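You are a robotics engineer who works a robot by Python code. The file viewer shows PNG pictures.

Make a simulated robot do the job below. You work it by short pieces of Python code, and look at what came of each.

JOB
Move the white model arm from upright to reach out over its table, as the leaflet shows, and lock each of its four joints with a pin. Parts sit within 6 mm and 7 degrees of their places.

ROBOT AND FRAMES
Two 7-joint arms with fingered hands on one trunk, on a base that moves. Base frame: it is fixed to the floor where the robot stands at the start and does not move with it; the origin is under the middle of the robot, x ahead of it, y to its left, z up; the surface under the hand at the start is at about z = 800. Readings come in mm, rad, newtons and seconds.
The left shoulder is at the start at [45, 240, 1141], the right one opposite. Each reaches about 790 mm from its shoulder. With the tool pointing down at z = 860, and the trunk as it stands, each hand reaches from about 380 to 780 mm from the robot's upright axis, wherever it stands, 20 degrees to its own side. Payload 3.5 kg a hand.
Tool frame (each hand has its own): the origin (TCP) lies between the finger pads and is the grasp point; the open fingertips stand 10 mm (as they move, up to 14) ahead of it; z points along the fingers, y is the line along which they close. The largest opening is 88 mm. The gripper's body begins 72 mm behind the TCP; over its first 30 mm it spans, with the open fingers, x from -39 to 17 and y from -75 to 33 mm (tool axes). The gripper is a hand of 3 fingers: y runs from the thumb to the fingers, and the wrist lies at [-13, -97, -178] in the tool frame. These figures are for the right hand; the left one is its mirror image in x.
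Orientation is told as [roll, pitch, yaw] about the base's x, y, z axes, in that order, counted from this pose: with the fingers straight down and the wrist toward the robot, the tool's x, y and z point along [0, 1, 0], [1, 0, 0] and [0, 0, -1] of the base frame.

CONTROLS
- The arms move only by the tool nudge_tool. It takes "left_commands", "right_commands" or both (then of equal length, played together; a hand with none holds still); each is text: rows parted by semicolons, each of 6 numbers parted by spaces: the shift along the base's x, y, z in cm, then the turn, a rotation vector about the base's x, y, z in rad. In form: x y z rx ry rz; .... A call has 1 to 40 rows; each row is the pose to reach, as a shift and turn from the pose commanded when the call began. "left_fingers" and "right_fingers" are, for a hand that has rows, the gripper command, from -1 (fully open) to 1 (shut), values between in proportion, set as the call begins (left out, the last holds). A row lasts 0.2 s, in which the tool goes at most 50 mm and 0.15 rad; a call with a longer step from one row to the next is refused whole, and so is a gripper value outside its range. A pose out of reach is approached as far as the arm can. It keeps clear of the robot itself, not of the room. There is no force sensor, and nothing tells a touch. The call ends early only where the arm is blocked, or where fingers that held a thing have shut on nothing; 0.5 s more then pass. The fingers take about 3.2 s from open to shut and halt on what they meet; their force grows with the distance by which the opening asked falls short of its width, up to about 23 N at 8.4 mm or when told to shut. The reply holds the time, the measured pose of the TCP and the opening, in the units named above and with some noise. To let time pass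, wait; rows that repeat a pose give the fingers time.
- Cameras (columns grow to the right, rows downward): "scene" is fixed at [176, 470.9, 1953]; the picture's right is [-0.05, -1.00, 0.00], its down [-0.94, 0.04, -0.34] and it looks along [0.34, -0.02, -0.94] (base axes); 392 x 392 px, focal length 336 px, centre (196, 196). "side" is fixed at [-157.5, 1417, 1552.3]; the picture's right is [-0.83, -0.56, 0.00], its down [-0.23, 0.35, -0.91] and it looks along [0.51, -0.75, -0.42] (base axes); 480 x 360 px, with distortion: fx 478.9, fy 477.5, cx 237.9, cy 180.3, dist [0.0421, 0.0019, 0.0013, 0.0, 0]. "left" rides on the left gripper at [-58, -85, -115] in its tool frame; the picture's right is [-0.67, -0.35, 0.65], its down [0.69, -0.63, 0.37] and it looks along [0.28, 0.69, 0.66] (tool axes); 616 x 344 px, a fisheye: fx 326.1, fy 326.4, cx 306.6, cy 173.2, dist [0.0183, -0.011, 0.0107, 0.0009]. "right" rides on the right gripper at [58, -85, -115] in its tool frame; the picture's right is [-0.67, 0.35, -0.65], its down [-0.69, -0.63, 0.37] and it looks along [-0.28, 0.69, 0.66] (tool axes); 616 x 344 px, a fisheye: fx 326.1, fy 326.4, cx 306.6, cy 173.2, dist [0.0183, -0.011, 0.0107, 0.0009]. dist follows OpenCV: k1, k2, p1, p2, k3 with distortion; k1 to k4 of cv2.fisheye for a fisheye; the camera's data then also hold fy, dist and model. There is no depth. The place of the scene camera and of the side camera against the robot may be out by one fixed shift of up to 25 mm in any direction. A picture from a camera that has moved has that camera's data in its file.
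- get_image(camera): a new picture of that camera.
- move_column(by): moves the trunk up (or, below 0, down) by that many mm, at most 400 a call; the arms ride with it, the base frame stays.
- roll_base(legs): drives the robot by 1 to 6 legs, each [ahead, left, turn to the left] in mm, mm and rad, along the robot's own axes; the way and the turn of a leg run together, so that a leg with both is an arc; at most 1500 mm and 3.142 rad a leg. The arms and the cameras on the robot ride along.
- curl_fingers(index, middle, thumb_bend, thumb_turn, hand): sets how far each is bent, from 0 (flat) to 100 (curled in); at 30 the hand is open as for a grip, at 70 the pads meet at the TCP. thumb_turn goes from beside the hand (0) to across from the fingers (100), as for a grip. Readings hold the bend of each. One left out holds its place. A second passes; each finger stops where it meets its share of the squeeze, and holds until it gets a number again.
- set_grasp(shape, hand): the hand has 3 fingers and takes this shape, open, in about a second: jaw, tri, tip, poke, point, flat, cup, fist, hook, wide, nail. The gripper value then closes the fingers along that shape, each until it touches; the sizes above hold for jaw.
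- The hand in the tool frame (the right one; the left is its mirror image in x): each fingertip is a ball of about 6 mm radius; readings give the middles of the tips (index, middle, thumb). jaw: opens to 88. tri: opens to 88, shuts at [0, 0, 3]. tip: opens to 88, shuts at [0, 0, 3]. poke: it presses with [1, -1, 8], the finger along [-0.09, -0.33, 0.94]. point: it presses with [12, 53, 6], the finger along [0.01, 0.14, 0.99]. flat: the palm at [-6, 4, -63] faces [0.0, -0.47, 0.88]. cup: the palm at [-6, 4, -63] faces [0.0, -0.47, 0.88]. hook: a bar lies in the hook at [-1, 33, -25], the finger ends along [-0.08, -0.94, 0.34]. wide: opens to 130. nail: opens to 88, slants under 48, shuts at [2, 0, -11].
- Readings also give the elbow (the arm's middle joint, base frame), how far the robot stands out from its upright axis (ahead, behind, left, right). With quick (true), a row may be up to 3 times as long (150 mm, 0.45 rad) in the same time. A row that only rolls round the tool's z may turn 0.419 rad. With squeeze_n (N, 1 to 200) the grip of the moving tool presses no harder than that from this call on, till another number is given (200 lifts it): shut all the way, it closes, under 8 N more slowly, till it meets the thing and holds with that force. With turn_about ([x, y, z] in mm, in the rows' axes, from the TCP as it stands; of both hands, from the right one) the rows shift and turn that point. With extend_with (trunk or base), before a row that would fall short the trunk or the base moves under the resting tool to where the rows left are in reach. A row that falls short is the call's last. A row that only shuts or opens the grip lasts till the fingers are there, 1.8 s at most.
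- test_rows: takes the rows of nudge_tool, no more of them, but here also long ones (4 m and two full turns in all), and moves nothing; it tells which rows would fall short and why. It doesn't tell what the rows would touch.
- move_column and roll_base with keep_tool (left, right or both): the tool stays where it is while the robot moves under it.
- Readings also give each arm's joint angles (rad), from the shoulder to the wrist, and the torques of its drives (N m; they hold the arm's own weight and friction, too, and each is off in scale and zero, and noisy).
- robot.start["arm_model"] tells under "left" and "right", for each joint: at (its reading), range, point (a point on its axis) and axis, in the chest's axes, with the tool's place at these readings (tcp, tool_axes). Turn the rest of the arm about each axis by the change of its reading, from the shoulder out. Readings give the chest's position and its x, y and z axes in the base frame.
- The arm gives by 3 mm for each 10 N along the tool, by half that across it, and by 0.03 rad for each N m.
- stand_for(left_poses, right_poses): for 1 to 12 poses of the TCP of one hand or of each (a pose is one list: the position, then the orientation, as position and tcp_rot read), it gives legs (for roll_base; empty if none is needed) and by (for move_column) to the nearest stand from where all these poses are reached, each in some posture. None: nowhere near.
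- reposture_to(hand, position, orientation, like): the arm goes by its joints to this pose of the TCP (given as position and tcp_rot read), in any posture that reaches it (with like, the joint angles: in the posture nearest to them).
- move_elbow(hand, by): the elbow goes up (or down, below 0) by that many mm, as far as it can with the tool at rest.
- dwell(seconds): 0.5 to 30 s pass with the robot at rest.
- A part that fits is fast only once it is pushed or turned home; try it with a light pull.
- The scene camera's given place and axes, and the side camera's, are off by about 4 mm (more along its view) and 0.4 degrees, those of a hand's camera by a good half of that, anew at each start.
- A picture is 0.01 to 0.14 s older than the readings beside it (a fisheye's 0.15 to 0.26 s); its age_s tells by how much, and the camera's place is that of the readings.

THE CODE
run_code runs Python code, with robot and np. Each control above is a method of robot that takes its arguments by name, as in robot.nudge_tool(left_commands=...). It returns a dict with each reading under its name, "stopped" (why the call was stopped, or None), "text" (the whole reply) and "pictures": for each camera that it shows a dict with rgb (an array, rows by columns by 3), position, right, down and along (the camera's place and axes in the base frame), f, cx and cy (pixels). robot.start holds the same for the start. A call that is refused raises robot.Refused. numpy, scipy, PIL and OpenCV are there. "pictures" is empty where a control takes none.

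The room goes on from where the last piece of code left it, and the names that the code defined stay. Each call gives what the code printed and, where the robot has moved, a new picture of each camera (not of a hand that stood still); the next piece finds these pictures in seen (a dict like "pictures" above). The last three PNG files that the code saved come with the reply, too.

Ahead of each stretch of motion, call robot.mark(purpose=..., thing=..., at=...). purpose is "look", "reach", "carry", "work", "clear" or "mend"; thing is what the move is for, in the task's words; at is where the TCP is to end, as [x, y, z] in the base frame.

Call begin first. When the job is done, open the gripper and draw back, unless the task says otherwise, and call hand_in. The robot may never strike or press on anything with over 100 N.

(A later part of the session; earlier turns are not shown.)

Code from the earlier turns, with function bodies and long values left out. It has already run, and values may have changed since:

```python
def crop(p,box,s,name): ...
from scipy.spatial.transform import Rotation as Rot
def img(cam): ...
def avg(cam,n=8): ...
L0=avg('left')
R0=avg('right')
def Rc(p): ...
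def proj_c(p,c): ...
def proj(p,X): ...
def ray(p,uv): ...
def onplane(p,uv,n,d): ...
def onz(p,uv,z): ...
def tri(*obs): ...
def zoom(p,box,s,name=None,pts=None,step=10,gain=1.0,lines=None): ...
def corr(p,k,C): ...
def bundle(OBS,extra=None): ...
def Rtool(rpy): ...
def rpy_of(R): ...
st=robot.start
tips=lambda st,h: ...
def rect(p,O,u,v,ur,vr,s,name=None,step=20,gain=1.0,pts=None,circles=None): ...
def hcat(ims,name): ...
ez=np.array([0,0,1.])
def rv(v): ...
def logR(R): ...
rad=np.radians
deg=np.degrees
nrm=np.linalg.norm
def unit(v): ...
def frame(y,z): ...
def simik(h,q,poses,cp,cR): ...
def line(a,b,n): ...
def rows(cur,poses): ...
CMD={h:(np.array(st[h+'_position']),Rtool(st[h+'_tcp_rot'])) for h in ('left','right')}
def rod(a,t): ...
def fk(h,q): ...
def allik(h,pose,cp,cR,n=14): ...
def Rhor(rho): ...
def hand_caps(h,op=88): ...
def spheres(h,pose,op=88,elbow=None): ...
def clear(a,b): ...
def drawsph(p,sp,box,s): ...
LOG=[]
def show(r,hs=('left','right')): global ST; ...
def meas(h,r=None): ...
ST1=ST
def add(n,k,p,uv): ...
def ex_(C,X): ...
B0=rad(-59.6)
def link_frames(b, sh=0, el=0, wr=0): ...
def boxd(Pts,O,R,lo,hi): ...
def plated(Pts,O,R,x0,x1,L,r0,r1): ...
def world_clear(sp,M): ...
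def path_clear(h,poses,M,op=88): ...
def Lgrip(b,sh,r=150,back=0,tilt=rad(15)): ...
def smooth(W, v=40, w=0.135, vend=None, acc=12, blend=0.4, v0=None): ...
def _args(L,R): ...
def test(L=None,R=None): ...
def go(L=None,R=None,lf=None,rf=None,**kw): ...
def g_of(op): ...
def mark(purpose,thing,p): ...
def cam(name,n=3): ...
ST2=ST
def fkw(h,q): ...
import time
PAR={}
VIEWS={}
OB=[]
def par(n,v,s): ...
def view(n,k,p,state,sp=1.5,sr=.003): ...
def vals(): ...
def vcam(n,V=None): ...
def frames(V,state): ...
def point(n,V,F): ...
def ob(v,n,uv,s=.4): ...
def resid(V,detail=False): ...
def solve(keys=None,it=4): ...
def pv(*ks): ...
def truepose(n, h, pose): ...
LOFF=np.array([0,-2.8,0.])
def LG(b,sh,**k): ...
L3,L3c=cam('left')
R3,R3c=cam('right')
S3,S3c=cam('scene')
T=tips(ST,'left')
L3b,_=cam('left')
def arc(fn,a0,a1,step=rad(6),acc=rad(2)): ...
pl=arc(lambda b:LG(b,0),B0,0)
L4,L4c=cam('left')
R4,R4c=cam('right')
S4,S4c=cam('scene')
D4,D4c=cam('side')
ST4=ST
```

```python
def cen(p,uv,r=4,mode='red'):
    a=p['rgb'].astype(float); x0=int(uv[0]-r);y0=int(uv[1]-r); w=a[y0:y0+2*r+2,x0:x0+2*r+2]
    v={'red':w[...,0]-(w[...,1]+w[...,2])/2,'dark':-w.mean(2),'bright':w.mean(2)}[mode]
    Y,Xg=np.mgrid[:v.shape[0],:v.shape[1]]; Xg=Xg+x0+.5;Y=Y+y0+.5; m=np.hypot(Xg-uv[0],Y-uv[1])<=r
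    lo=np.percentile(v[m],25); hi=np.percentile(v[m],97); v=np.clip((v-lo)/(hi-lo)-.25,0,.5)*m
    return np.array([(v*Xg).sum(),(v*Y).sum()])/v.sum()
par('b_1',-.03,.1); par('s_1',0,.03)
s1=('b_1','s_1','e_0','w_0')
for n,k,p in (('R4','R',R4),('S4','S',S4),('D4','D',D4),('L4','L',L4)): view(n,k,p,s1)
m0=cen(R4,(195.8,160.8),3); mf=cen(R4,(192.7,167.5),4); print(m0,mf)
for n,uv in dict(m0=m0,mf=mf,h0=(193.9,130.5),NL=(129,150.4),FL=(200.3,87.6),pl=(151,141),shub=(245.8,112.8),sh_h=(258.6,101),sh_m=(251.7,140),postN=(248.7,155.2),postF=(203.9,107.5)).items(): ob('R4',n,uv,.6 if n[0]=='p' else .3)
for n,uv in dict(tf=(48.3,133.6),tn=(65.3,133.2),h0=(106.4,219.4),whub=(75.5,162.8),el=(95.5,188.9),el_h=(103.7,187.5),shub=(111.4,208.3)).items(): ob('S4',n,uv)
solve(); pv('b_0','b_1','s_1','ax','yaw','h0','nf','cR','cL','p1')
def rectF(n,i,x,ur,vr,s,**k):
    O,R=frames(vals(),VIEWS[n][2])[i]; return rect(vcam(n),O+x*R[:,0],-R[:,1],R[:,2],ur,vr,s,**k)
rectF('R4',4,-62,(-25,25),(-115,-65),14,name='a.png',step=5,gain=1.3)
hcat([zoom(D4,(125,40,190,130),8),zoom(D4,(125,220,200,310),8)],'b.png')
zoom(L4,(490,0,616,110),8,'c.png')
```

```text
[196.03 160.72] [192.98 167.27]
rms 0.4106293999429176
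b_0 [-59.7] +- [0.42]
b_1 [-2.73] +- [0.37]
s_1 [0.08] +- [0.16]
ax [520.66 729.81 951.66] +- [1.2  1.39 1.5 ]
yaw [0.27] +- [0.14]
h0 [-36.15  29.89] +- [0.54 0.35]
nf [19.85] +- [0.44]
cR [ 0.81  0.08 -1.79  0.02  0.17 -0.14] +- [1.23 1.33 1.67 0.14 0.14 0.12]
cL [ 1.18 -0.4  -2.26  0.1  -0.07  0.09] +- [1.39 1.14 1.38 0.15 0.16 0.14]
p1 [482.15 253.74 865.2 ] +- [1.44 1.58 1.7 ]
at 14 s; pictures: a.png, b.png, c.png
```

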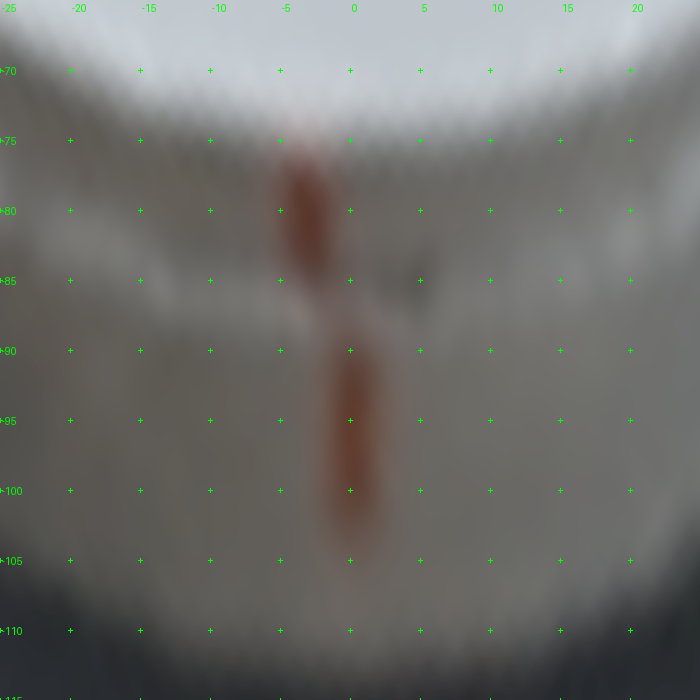

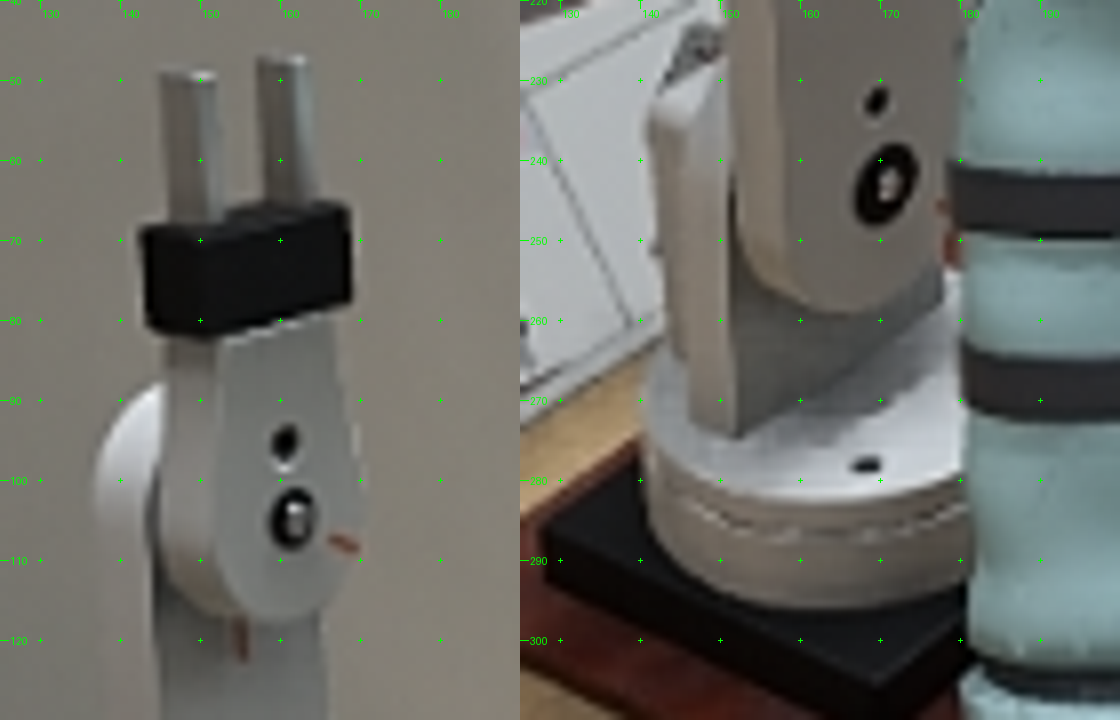

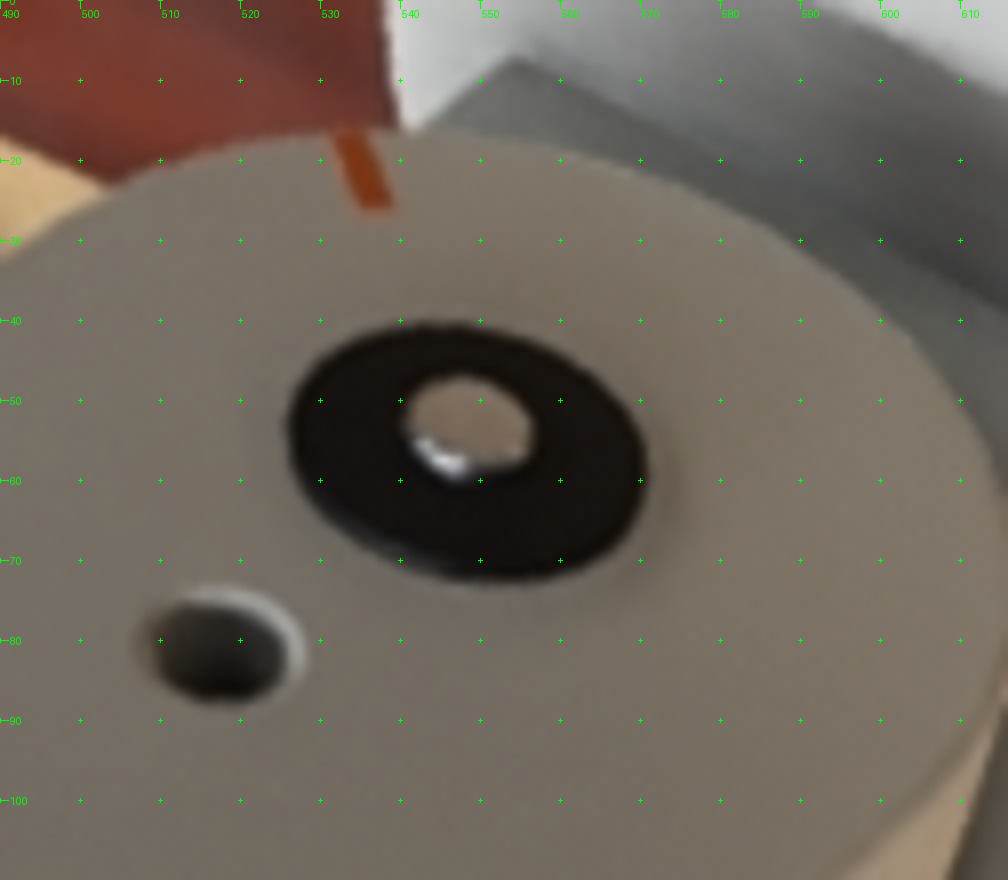

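```python
BL=rad(2.9)
r=go(L=[LG(BL/2,0),LG(BL,0)])
R5,_=cam('right'); S5,_=cam('scene'); D5,_=cam('side')
print(cen(R4,(129,150.4),5,'bright'),cen(R5,(129,150.4),5,'bright'),cen(R5,(197.5,162.5),3),cen(R5,(192.7,167.5),3),cen(R4,(192.7,167.5),3))
q=vcam('R4'); q['rgb']=R5['rgb']; O,R=frames(vals(),s1)[4]
rect(q,O-62*R[:,0],-R[:,1],ez,(-25,25),(-115,-65),14,name='a.png',step=5,gain=1.3)
```

```text
t 14.7 stopped None
left pos [509.2, 728.4, 1102.5] err [-0.12 -2.07  2.5 ] [-0.24  0.1  -0.32] open 68.4 tips [[-4.8, 40.0, 4.1], [9.7, 39.7, 3.0], [0.0, -39.7, 3.7]]
   q [0.738, 0.251, -0.091, 2.286, 0.991, -1.639, -0.791] tq [11.56, 1.47, 1.76, 3.09, 0.26, 0.96, 0.01] elbow [230.1, 912.9, 911.1] bend [39.0, 39.0, 41.0, 98.0]
[128.95 150.67] [128.75 150.74] [197.54 162.97] [192.99 167.17] [193.02 167.27]
at 15 s; pictures: scene, side, a.png
```

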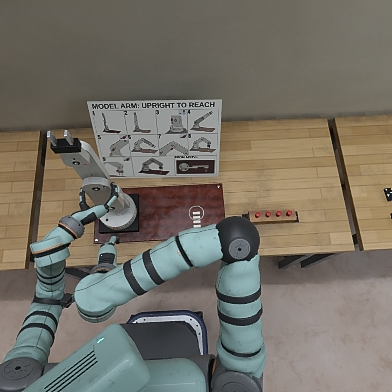

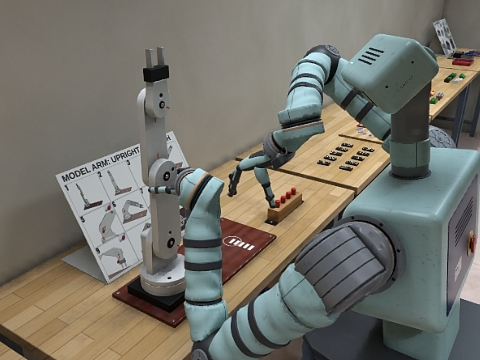

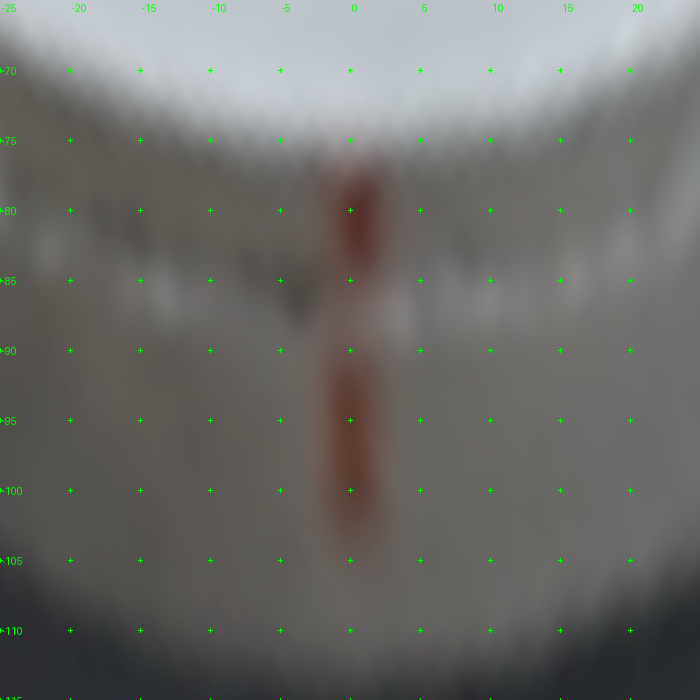

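```python
TILT=rad(40)
Rin1=frame([0,1,0],[np.sin(TILT),0,-np.cos(TILT)]); Rp1=rv(ez*rad(-45))@Rin1
GP=np.array([-1.5,0,2.5])   # grip point in the tool frame
def chest(): return np.array(ST['chest position']),np.array(ST['chest axes']).T
p1=PAR['p1']['v'].copy(); g1=(p1-ez*10-Rp1@GP,Rp1)
pre1=(g1[0]+ez*45-Rp1[:,2]*20,Rp1)
cp,cR=chest()
q0=np.array(ST['right_joint angles'])
for seed in ([0.2,0.78,-0.18,2.18,0.74,-1.33,0],[0.7,1.2,-0.9,2.1,0.6,-1.1,0.6],[1.03,1.46,-1.39,2.22,0.42,-1.01,0.96],[1.03,1.46,-1.39,2.22,-2.7,1.01,-2.5]):
    o=simik('right',seed,[pre1],cp,cR)[-1]; print(o)
    ps=[]
    for s_ in np.linspace(0,1,11):
        p,R,pts,_=fk('right',q0+(o[0]-q0)*s_); ps.append((cR@p+cp,cR@R))
    print(np.array([p for p,_ in ps]).round().tolist(),path_clear('right',ps,(0,)),min(clear(spheres('right',p),spheres('left',CMD['left'])) for p in ps))
print(pre1[0],rpy_of(Rp1))
```

```text
(array([ 0.23,  1.  , -0.02,  2.16,  1.03, -1.32, -0.04]), np.float64(1.0421811217536274e-15), array([ 88.15, 139.24, 973.67]))
[[309.0, 680.0, 1101.0], [257.0, 708.0, 1085.0], [214.0, 733.0, 1114.0], [206.0, 745.0, 1180.0], [250.0, 730.0, 1252.0], [338.0, 684.0, 1297.0], [441.0, 609.0, 1290.0], [524.0, 516.0, 1227.0], [561.0, 420.0, 1125.0], [540.0, 333.0, 1012.0], [471.0, 265.0, 916.0]] {} (39, 1, 7)
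(array([ 0.62,  1.59, -0.74,  2.18,  0.77, -0.85,  0.49]), np.float64(9.936499338745216e-16), array([ 114.87,   96.45, 1142.74]))
[[309.0, 680.0, 1101.0], [286.0, 684.0, 1080.0], [266.0, 694.0, 1084.0], [265.0, 702.0, 1110.0], [295.0, 698.0, 1144.0], [354.0, 674.0, 1167.0], [427.0, 623.0, 1163.0], [492.0, 548.0, 1126.0], [528.0, 455.0, 1062.0], [521.0, 356.0, 986.0], [471.0, 265.0, 916.0]] {} (33, 0, 6)
(array([ 1.12,  1.68, -1.36,  2.2 ,  0.61, -0.75,  0.71]), np.float64(6.833642237226906e-16), array([ 131.24,  104.45, 1187.96]))
[[309.0, 680.0, 1101.0], [297.0, 676.0, 1077.0], [283.0, 679.0, 1070.0], [282.0, 685.0, 1079.0], [304.0, 686.0, 1098.0], [350.0, 671.0, 1113.0], [413.0, 632.0, 1111.0], [473.0, 565.0, 1085.0], [512.0, 474.0, 1036.0], [513.0, 370.0, 975.0], [471.0, 265.0, 916.0]] {} (39, 1, 7)
(array([ 1.05,  1.68, -1.27,  2.2 , -2.86,  0.76, -2.85]), np.float64(0.05388273685071558), array([ 129.44,  103.3 , 1183.48]))
[[309.0, 680.0, 1101.0], [349.0, 666.0, 1095.0], [387.0, 644.0, 1084.0], [423.0, 613.0, 1069.0], [454.0, 574.0, 1049.0], [478.0, 529.0, 1026.0], [494.0, 479.0, 1001.0], [500.0, 426.0, 976.0], [498.0, 371.0, 952.0], [486.0, 318.0, 930.0], [466.0, 266.0, 912.0]] {} (15, 1, 6)
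[471.11 264.77 916.48] [-0.7   0.    0.79]
at 15 s; pictures: none, as the robot has not moved
```

```python
mark('reach','first pin',g1[0])
r=robot.reposture_to(hand='right',position=[float(v) for v in pre1[0]],orientation=[float(v) for v in rpy_of(Rp1)],like=[0.6,1.35,-0.7,2.17,0.75,-0.95,0.45])
CMD['right']=pre1
show(r)
R6,R6c=cam('right'); ST6=ST
Pn=np.array([PAR['p%d'%i]['v'] for i in (1,2,3,4)])
print(proj(R6c,Pn))
zoom(R6,(60,100,400,344),4,'a.png',pts=proj(R6c,np.r_[Pn,Pn-24*ez,[PAR[k]['v'] for k in ('RL','NR','FR')]]),gain=1.3)
```

```text
t 18.5 stopped None
left pos [509.2, 727.9, 1102.6] err [-0.12 -2.57  2.6 ] [-0.12  0.11 -0.26] open 68.5 tips [[-6.2, 39.1, 4.3], [9.7, 39.7, 3.0], [0.0, -39.7, 3.7]]
   q [0.74, 0.251, -0.089, 2.285, 0.995, -1.641, -0.791] tq [11.8, 0.47, 0.57, 2.83, 0.6, 1.37, 0.01] elbow [232.9, 911.9, 912.8] bend [39.0, 39.0, 41.0, 98.0]
right pos [471.1, 265.9, 916.6] err [-0.01  1.13  0.12] [ 0.25 -0.16  0.21] open 87.9 tips [[5.4, 48.7, 2.1], [-9.5, 50.8, 3.2], [0.0, -50.4, 0.8]]
   q [0.522, 1.562, -0.63, 2.175, 0.799, -0.864, 0.435] tq [6.62, 10.9, 5.01, 0.9, -0.27, 0.2, 0.07] elbow [109.1, 97.2, 1132.8] bend [30.0, 30.0, 30.0, 97.0]
[[213.31 227.65]
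 [205.07 286.97]
 [199.44 339.48]
 [195.82 384.23]]
at 18 s; pictures: scene, right, side, a.png
```

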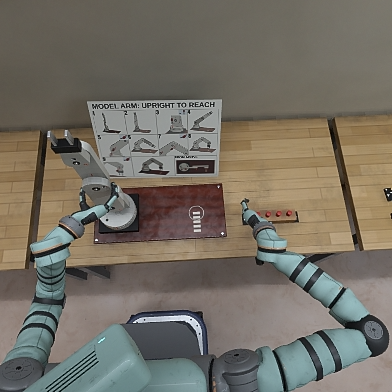

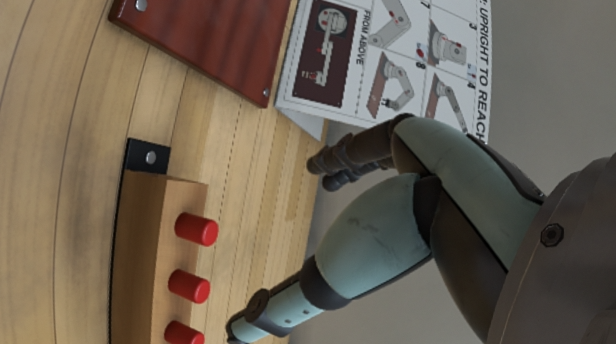

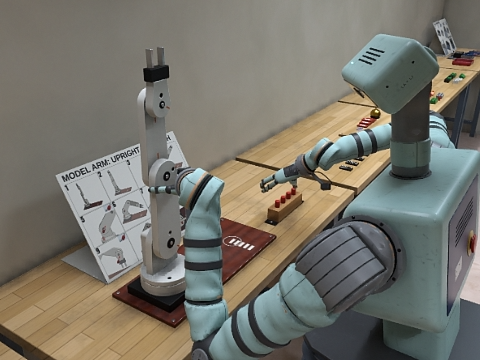

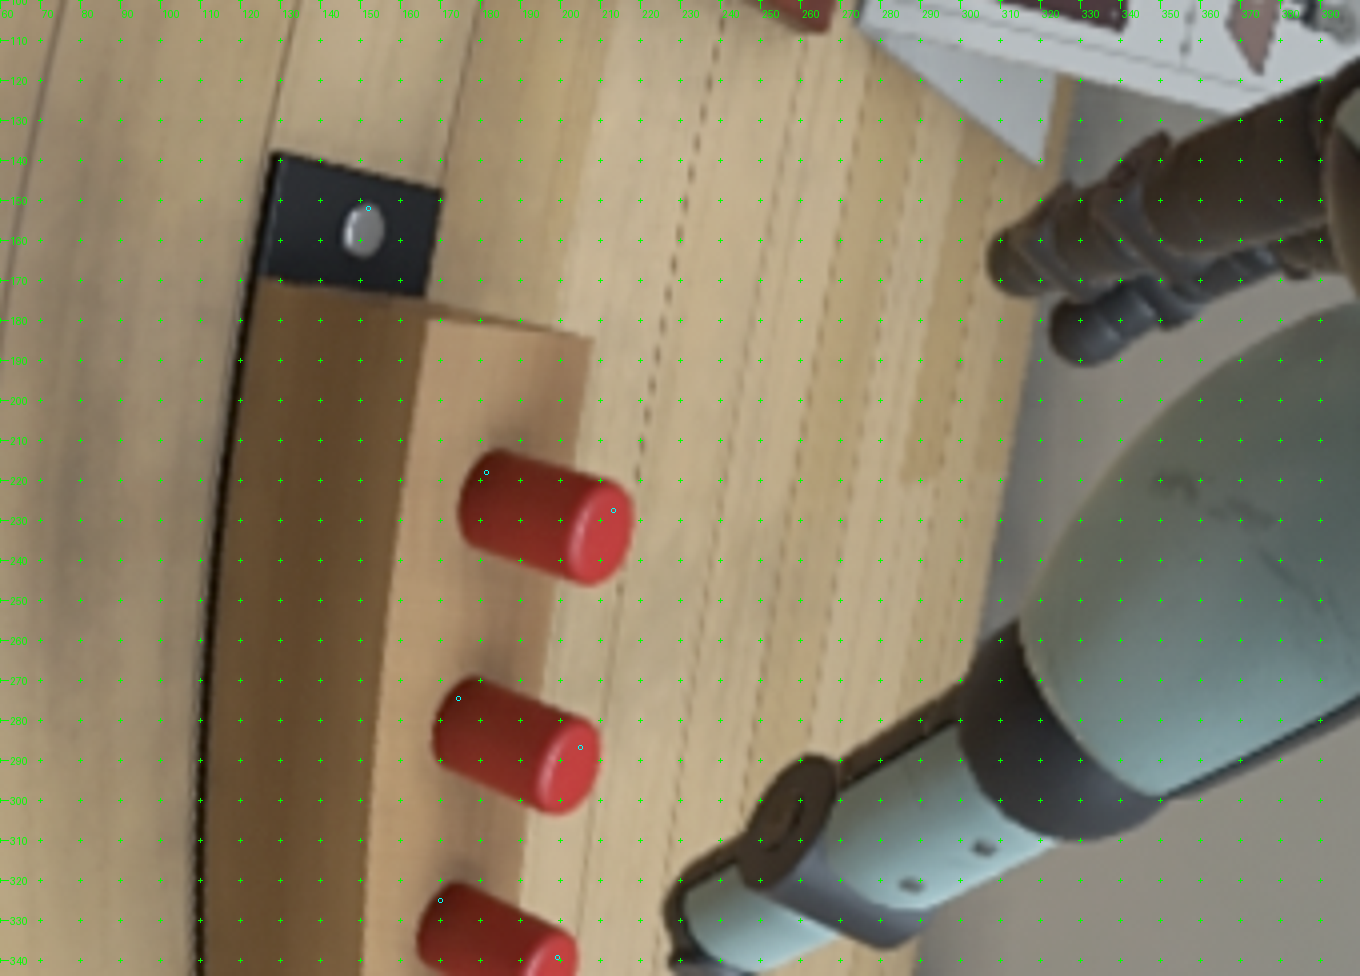

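```python
def mount(h):
    m=1 if h=='right' else -1
    Mc=np.array([[-.6693,.349*m,-.656*m],[-.686*m,-.6287,.366],[-.2845*m,.695,.66]]); u,_,vt=np.linalg.svd(Mc)
    return np.array([58.2*m,-85,-115.4]),u@vt
def campose(p,h,pose):
    t,Mc=mount(h); q=dict(p); q['position']=pose[0]+pose[1]@t; q['right'],q['down'],q['along']=Mc@pose[1].T; return q
def implied(p,h):
    t,Mc=mount(h); R=Rot.from_matrix(Rc(p).T@Mc).as_matrix(); return p['position']-R@t,R
def meanpose(ps,w=None):
    return np.average([p for p,_ in ps],0,w),Rot.from_matrix([R for _,R in ps]).mean(w).as_matrix()
def bestpose(p,h,q):
    f=fkw(h,q); return meanpose([implied(p,h),meas(h,q),(f[0]-np.array([-2.7,-1.8,2.5]),f[1])],[1,1.3,.7])
def truepose(n,h):
    k,p,_=VIEWS[n]; return implied(corr(p,k,{k:PAR['v'+n]['v']}),h)
def toolcam(h,p=None,V=None):
    k=h[0].upper(); V=V or vals()
    return corr(campose(p or (R0 if k=='R' else L0),h,(np.zeros(3),np.eye(3))),k,{k:V['c'+k]})
for n,q in (('L0',st),('R0',st),('L1',ST1),('R1',ST1),('L2',ST2),('R4',ST4),('L4',ST4)):
    k,p,s_=VIEWS[n]; h='left' if k=='L' else 'right'
    view(n,k,campose(p,h,bestpose(p,h,q)),s_,1.2,.002)
def hview(n,p,state,q=None,sp=1.2):
    h='left' if n[0]=='L' else 'right'; view(n,n[0],campose(p,h,bestpose(p,h,q or ST)),state,sp,.002)
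for q in LOG:
    print([ (fkw(h,q)[0]-meas(h,q)[0]) for h in ('left','right')])
tr=np.array(st['right_fingertips']); tlf=np.array(st['left_fingertips'])
print(proj(toolcam('right'),tr),proj(toolcam('left'),tlf))
hcat([zoom(R6,(295,135,365,200),9,pts=proj(toolcam('right'),tr),gain=1.6),zoom(R6,(215,280,290,344),9,pts=proj(toolcam('right'),tr),gain=1.6)],'a.png')
zoom(R6,(100,0,290,120),6,'b.png',gain=1.3)
```

```text
[array([-2.97, -2.42,  2.16]), array([-2.27, -1.96,  2.3 ])]
[array([-3.  , -1.23,  2.16]), array([-1.29, -1.91,  3.07])]
[array([-3.09, -0.51,  1.91]), array([-1.19, -1.88,  3.07])]
[array([-1.1 , -2.03,  1.92]), array([-0.21, -3.02,  0.8 ])]
[array([-2.68, -2.06,  1.18]), array([ 0.39, -3.29,  1.17])]
[array([-3.64, -3.12,  2.81]), array([-1.25, -3.51,  0.85])]
[[314.72 164.53]
 [331.29 180.44]
 [242.64 325.55]] [[294.67 165.63]
 [279.75 180.38]
 [363.51 323.47]]
at 18 s; pictures: a.png, b.png
```

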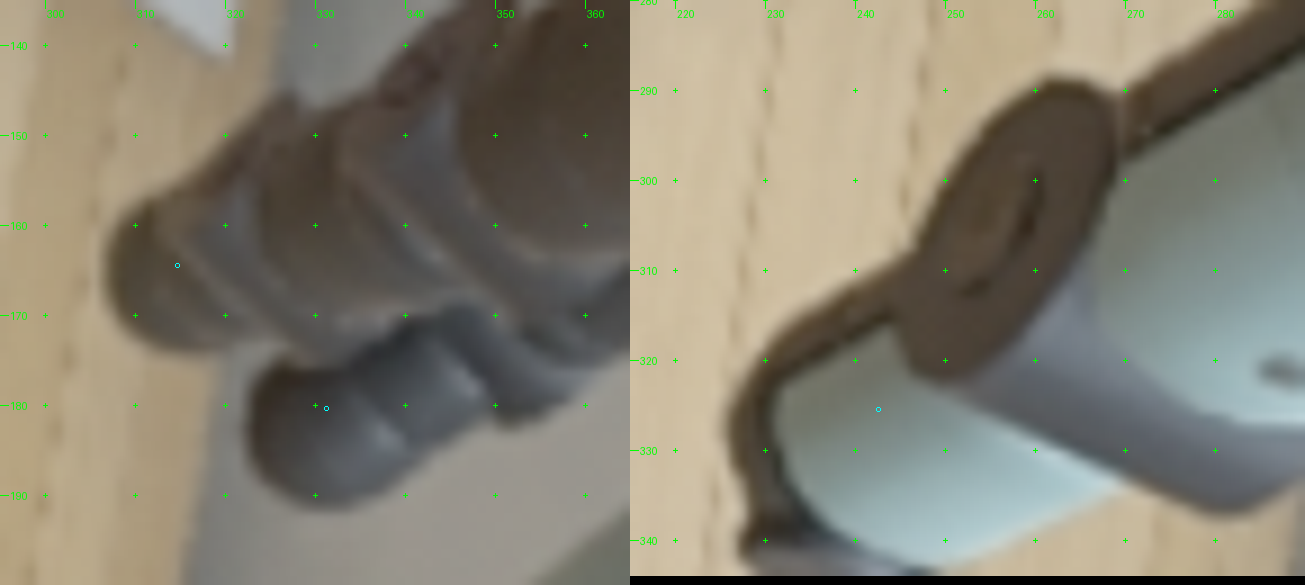

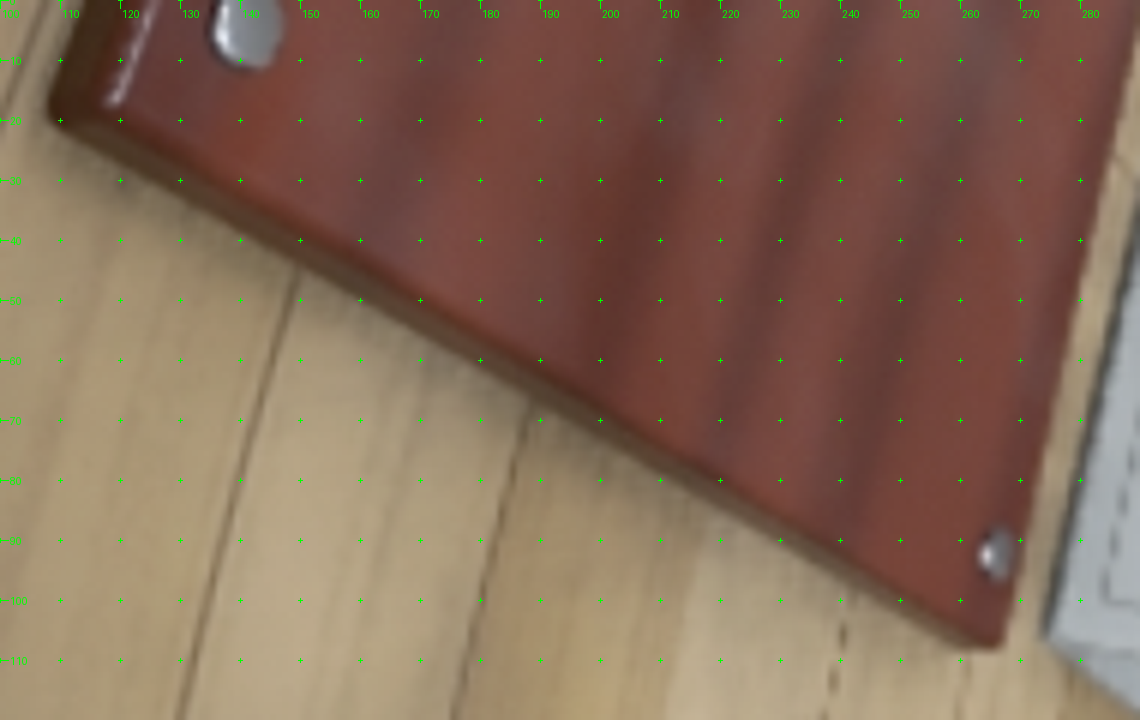

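```python
TOB=[('right',tr[0],(316,165),1),('right',tr[1],(331.6,182.4),1),('right',tr[2],(240.5,328),2),('left',tlf[0],(295.7,163.2),1),('left',tlf[1],(280.8,179.2),1),('left',tlf[2],(369,324),2)]
_resid=resid
def resid(V,detail=False):
    r=_resid(V,detail); tc={h:toolcam(h,V=V) for h in ('left','right')}
    e=[proj(tc[h],x)-uv for h,x,uv,s_ in TOB]
    if detail: return r+[(t[0],'tip',x) for t,x in zip(TOB,e)]
    return np.concatenate([r]+[x/t[3] for t,x in zip(TOB,e)])
par('b_2',0.005,.01); s2=('b_2','s_1','e_0','w_0')
hview('R6',R6,s2)
for n,uv in dict(p1=(210.2,233.1),p2=(201.8,291.6),RL=(151,157.3),NR=(141.3,4.6),FR=(266,92.3)).items(): ob('R6',n,uv,.5)
solve(); pv('cR','cL','vR6','vR0','vR1','vR4','p1','p2','p3','p4','ax','shift')
print([(v,n,np.round(e,1)) for v,n,e in resid(vals(),True) if nrm(e)>.7])
tp=truepose('R6','right'); print(tp[0]-CMD['right'][0],deg(logR(tp[1]@CMD['right'][1].T)))
def circ(c,a,r,n=30):
    a=unit(a); u=unit(np.cross(a,[.3,.5,.81])); v=np.cross(a,u); t=np.linspace(0,2*np.pi,n)
    return c+r*(np.outer(np.cos(t),u)+np.outer(np.sin(t),v))
q=vcam('R6'); p1=PAR['p1']['v']; p2=PAR['p2']['v']
zoom(R6,(150,195,240,315),10,'a.png',lines=[proj(q,circ(p-ez*d,ez,8)) for p in (p1,p2) for d in (0.5,23)],gain=1.3)
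```

```text
rms 0.4598487518442326
cR [ 0.99 -0.61 -0.86  0.03  0.26 -0.1 ] +- [0.49 0.54 0.97 0.12 0.11 0.1 ]
cL [ 0.19  0.25 -2.33  0.11 -0.16  0.14] +- [0.59 0.6  0.94 0.14 0.14 0.11]
vR6 [ 0.47 -0.83  0.08 -0.05 -0.    0.05] +- [0.82 0.78 0.85 0.1  0.1  0.1 ]
vR0 [-0.26  0.09 -0.49 -0.01  0.05 -0.03] +- [1.   0.92 1.01 0.1  0.1  0.09]
vR1 [ 1.28  0.81  0.29  0.04 -0.01 -0.04] +- [0.77 0.83 0.86 0.09 0.09 0.08]
vR4 [ 0.03 -0.38 -0.46  0.03 -0.02 -0.03] +- [0.8  0.83 0.96 0.1  0.09 0.1 ]
p1 [483.   253.28 863.6 ] +- [1.05 0.83 0.96]
p2 [483.09 217.05 863.46] +- [1.08 0.87 0.97]
p3 [483.31 181.2  863.54] +- [1.13 0.93 1.  ]
p4 [483.42 145.54 863.56] +- [1.16 0.98 1.01]
ax [521.03 730.15 950.95] +- [0.89 0.79 0.83]
shift [-3.6  14.77 -2.24] +- [2.99 3.11 3.27]
[('S0', 'el', array([1. , 0.3])), ('L0', 'pl', array([-0.9,  0.2])), ('R1', 'postN', array([-0.7,  0.8])), ('L2', 'sh_m', array([-0. ,  0.8])), ('S4', 'shub', array([-0.8, -0.2])), ('right', 'tip', array([-1.1,  0.7])), ('right', 'tip', array([-0. , -0.8])), ('right', 'tip', array([ 1.7, -0. ])), ('left', 'tip', array([0.2, 1.2])), ('left', 'tip', array([-3.7, -2.2]))]
[ 1.11  0.77 -0.43] [ 0.2  -0.17  0.25]
at 18 s; pictures: a.png
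```

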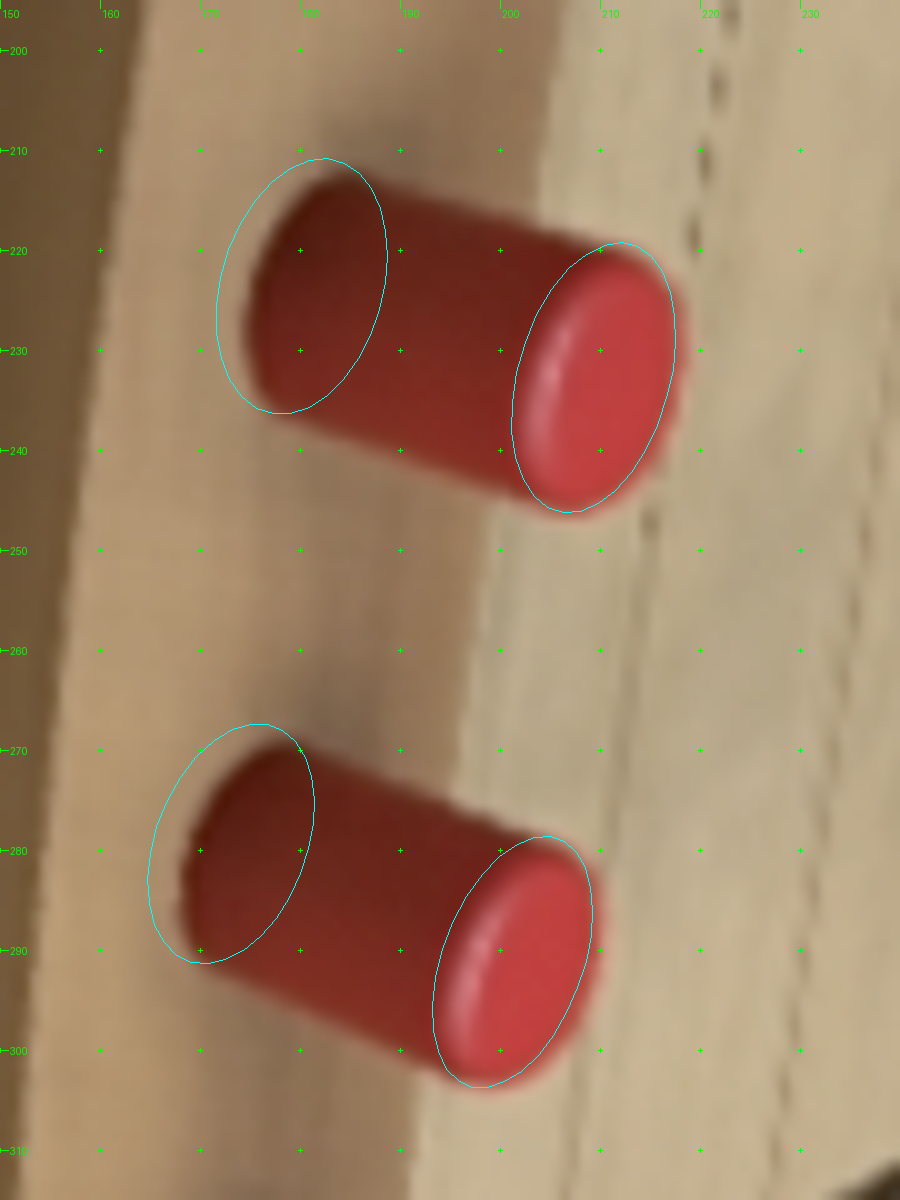

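```python
EP=tp[0]-CMD['right'][0]; ER=tp[1]@CMD['right'][1].T
def tocmd(pose): return (pose[0]-EP,ER.T@pose[1])
g1=(p1-ez*9.3-Rp1@GP,Rp1)
pr=smooth([CMD['right'],tocmd(g1)],v=12,acc=6,vend=3)
print(len(pr),path_clear('right',pr,(0,),36))
r=go(R=pr,rf=g_of(34))
R7,R7c=cam('right'); ST7=ST; S7,_=cam('scene'); D7,_=cam('side')
tc=toolcam('right'); T=np.array(ST['right_fingertips'])
at=Rp1.T@(-ez); top=(p1-g1[0])@Rp1
zoom(R7,(220,160,380,320),7,'a.png',lines=[proj(tc,circ(top+at*d,at,8)) for d in (0.5,21.5)],pts=proj(tc,T),gain=1.5)
hcat([zoom(S7,(235,195,290,250),12,gain=1.3),zoom(D7,(255,175,310,230),12,gain=1.3)],'b.png')
```

```text
8 {'table': (32, 0, 7), 'rack': (6, 0, 7)}
t 20.5 stopped None
right pos [479.8, 253.3, 856.7] err [-0.14 -1.15  1.02] [-0.2  -0.16  0.05] open 33.6 tips [[4.7, 22.6, 2.8], [-9.2, 23.0, 3.9], [0.1, -24.0, 2.4]]
   q [0.459, 1.422, -0.672, 2.046, 0.632, -0.803, 0.4] tq [7.64, 10.33, 4.84, 1.42, -0.29, 0.15, 0.02] elbow [110.0, 103.1, 1088.1] bend [55.0, 55.0, 54.0, 100.0]
at 20 s; pictures: scene, right, side, a.png, b.png
```

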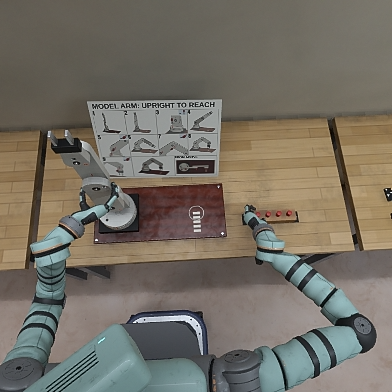

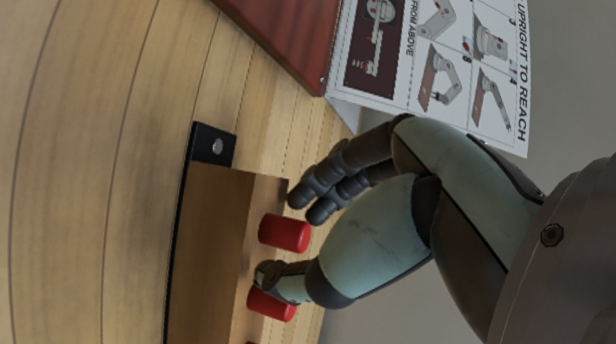

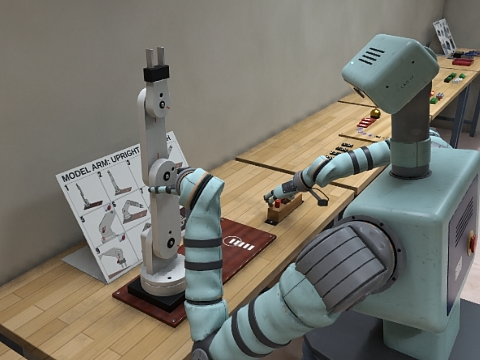

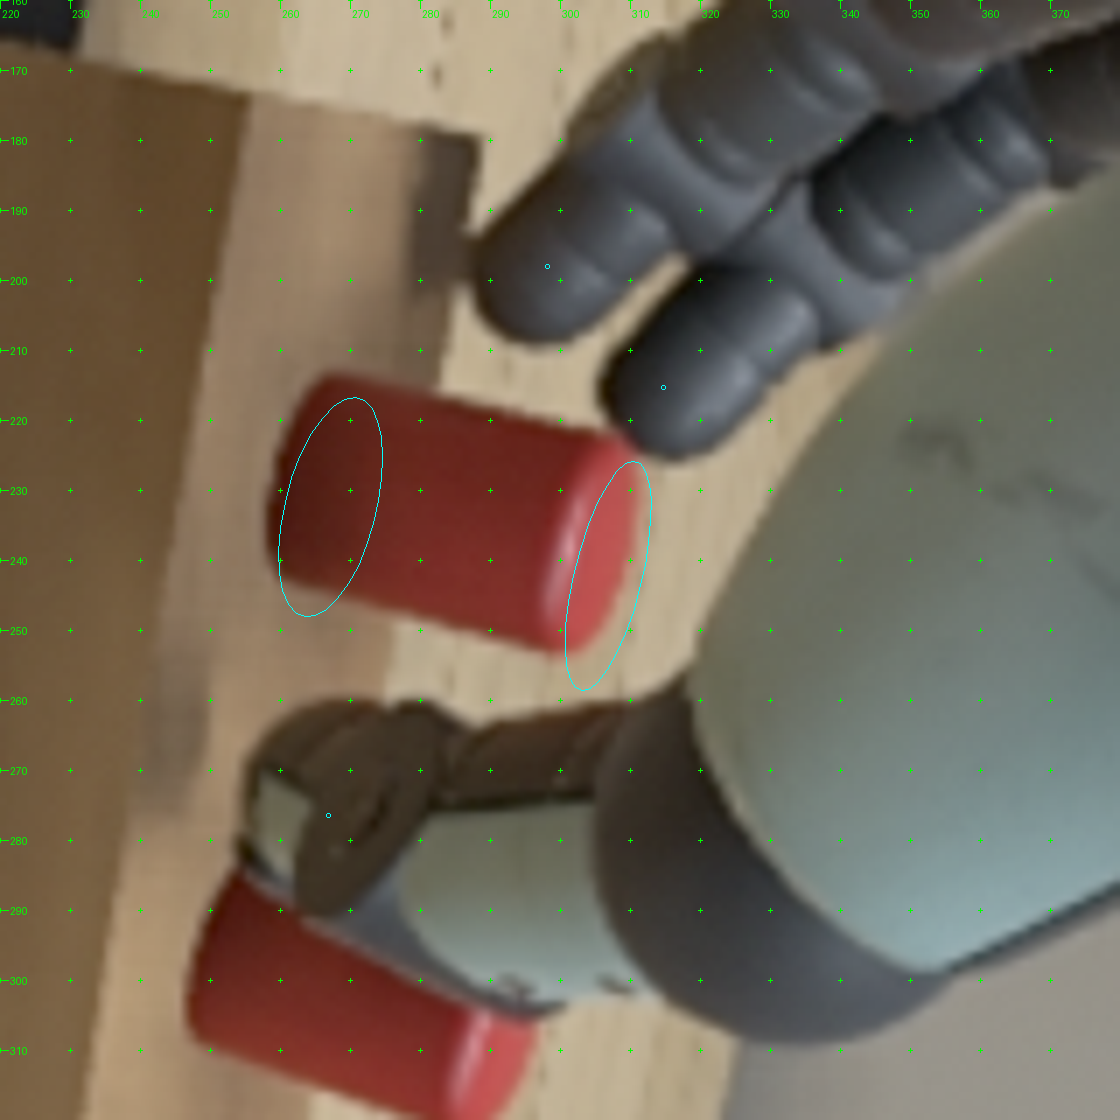

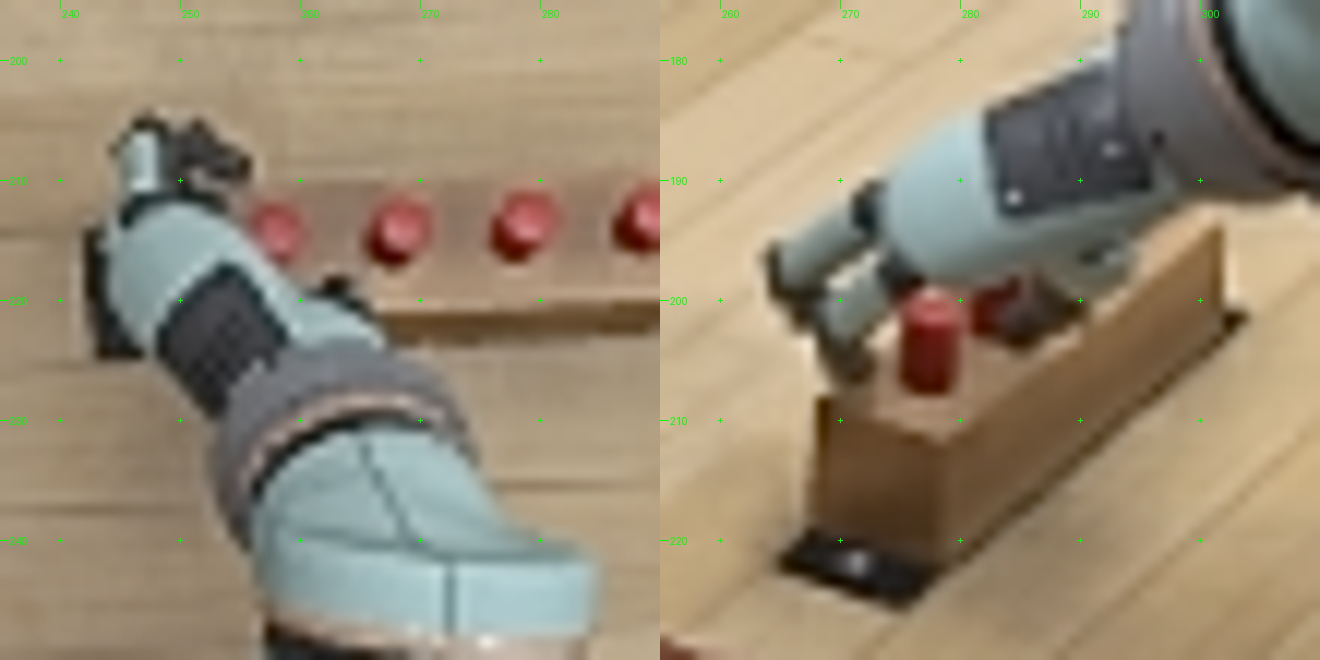

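```python
hview('R7',R7,s2)
for n,uv in dict(p1=(304.7,237.6),RL=cen(R7,(217.5,146),9,'bright'),FR=cen(R7,(323,81),4,'bright')).items(): print(n,uv); ob('R7',n,uv,.6)
solve(); pv('cR','vR6','vR7','p1')
tp=truepose('R7','right'); print(tp[0]-CMD['right'][0],deg(logR(tp[1]@CMD['right'][1].T)))
p1=PAR['p1']['v']; d=p1-ez*9.3-(tp[0]+tp[1]@GP); print(d)
if nrm(d)<4:
    tgt=(CMD['right'][0]+d,CMD['right'][1])
    r=go(R=[tgt]*3,rf=1,squeeze_n=15)
    R8,_=cam('right'); T=np.array(ST['right_fingertips']); tc=toolcam('right')
    zoom(R8,(220,160,380,320),7,'a.png',lines=[proj(tc,circ(top+at*d,at,8)) for d in (0.5,21.5)],pts=proj(tc,T),gain=1.5)
```

```text
p1 (304.7, 237.6)
RL [217.63 146.55]
FR [321.92  79.5 ]
rms 0.4591760684300857
cR [ 0.98 -0.61 -0.87  0.04  0.24 -0.11] +- [0.47 0.53 0.94 0.11 0.1  0.1 ]
vR6 [ 0.06 -0.63  0.21 -0.04  0.02  0.07] +- [0.71 0.7  0.77 0.1  0.1  0.1 ]
vR7 [ 1.14 -0.14 -0.43 -0.01 -0.06 -0.03] +- [0.75 0.69 0.93 0.11 0.11 0.11]
p1 [483.06 252.97 863.2 ] +- [1.02 0.72 0.82]
[ 0.7  -1.33  1.38] [-0.18 -0.21  0.01]
[ 0.48  1.82 -2.22]
t 21.5 stopped None
right pos [481.6, 255.4, 854.8] err [ 1.18 -0.87  1.34] [-0.12 -0.24  0.05] open 13.0 tips [[4.2, 11.7, 4.2], [-8.8, 10.4, 3.2], [0.3, -14.9, 2.5]]
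   q [0.459, 1.41, -0.672, 2.046, 0.625, -0.81, 0.403] tq [6.0, 11.13, 3.64, 1.2, 0.09, -0.13, 0.06] elbow [112.2, 100.7, 1083.6] bend [64.0, 65.0, 62.0, 100.0]
at 21 s; pictures: scene, right, side, a.png
```

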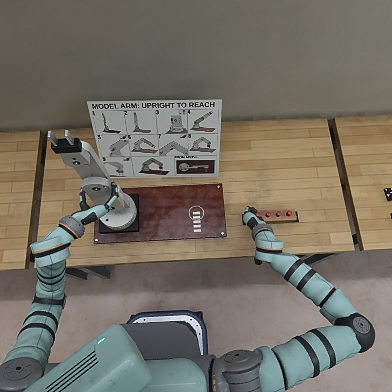

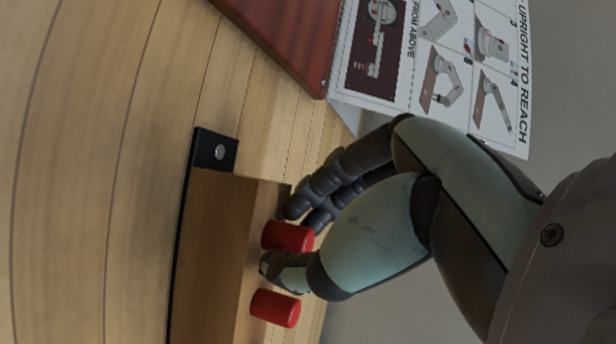

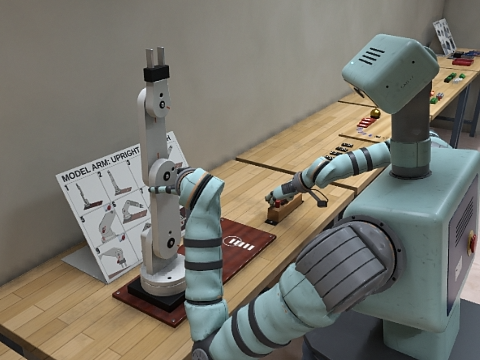

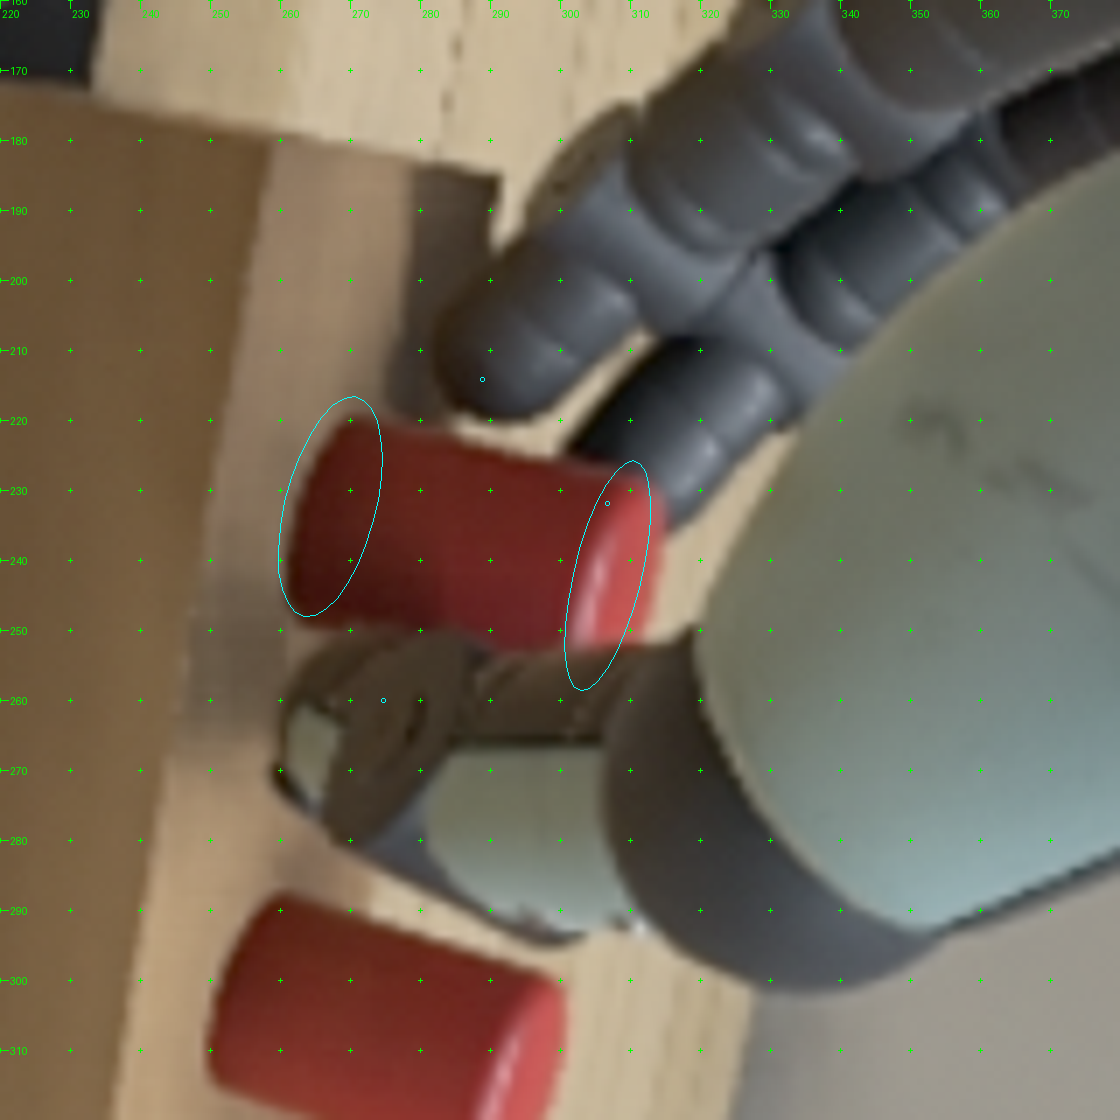

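```python
mark('carry','first pin, to the base joint',[485,760,888])
G1=CMD['right']
r=go(R=[(G1[0]+ez*z,G1[1]) for z in (1,4,10,18,27,37,47,55)])
R9,_=cam('right'); D9,_=cam('side'); ST9=ST; T=np.array(ST['right_fingertips'])
zoom(R9,(180,170,350,300),7,'a.png',lines=[proj(tc,circ(top+at*d,at,rr)) for d,rr in ((0.5,8),(21.5,8),(56,3))],pts=proj(tc,T),gain=1.5)
zoom(D9,(255,160,310,215),16,'b.png',gain=1.3)
```

```text
t 23.6 stopped None
right pos [480.2, 255.4, 908.6] err [-0.22 -0.87  0.14] [-0.2  -0.16  0.05] open 9.0 tips [[4.6, 8.8, 2.9], [-10.4, 8.3, 2.2], [-0.4, -13.0, 1.8]]
   q [0.531, 1.539, -0.642, 2.126, 0.801, -0.848, 0.396] tq [7.69, 11.05, 5.16, 1.14, -0.21, 0.1, 0.05] elbow [108.2, 97.8, 1128.6] bend [67.0, 67.0, 64.0, 100.0]
at 24 s; pictures: scene, right, side, a.png, b.png
```

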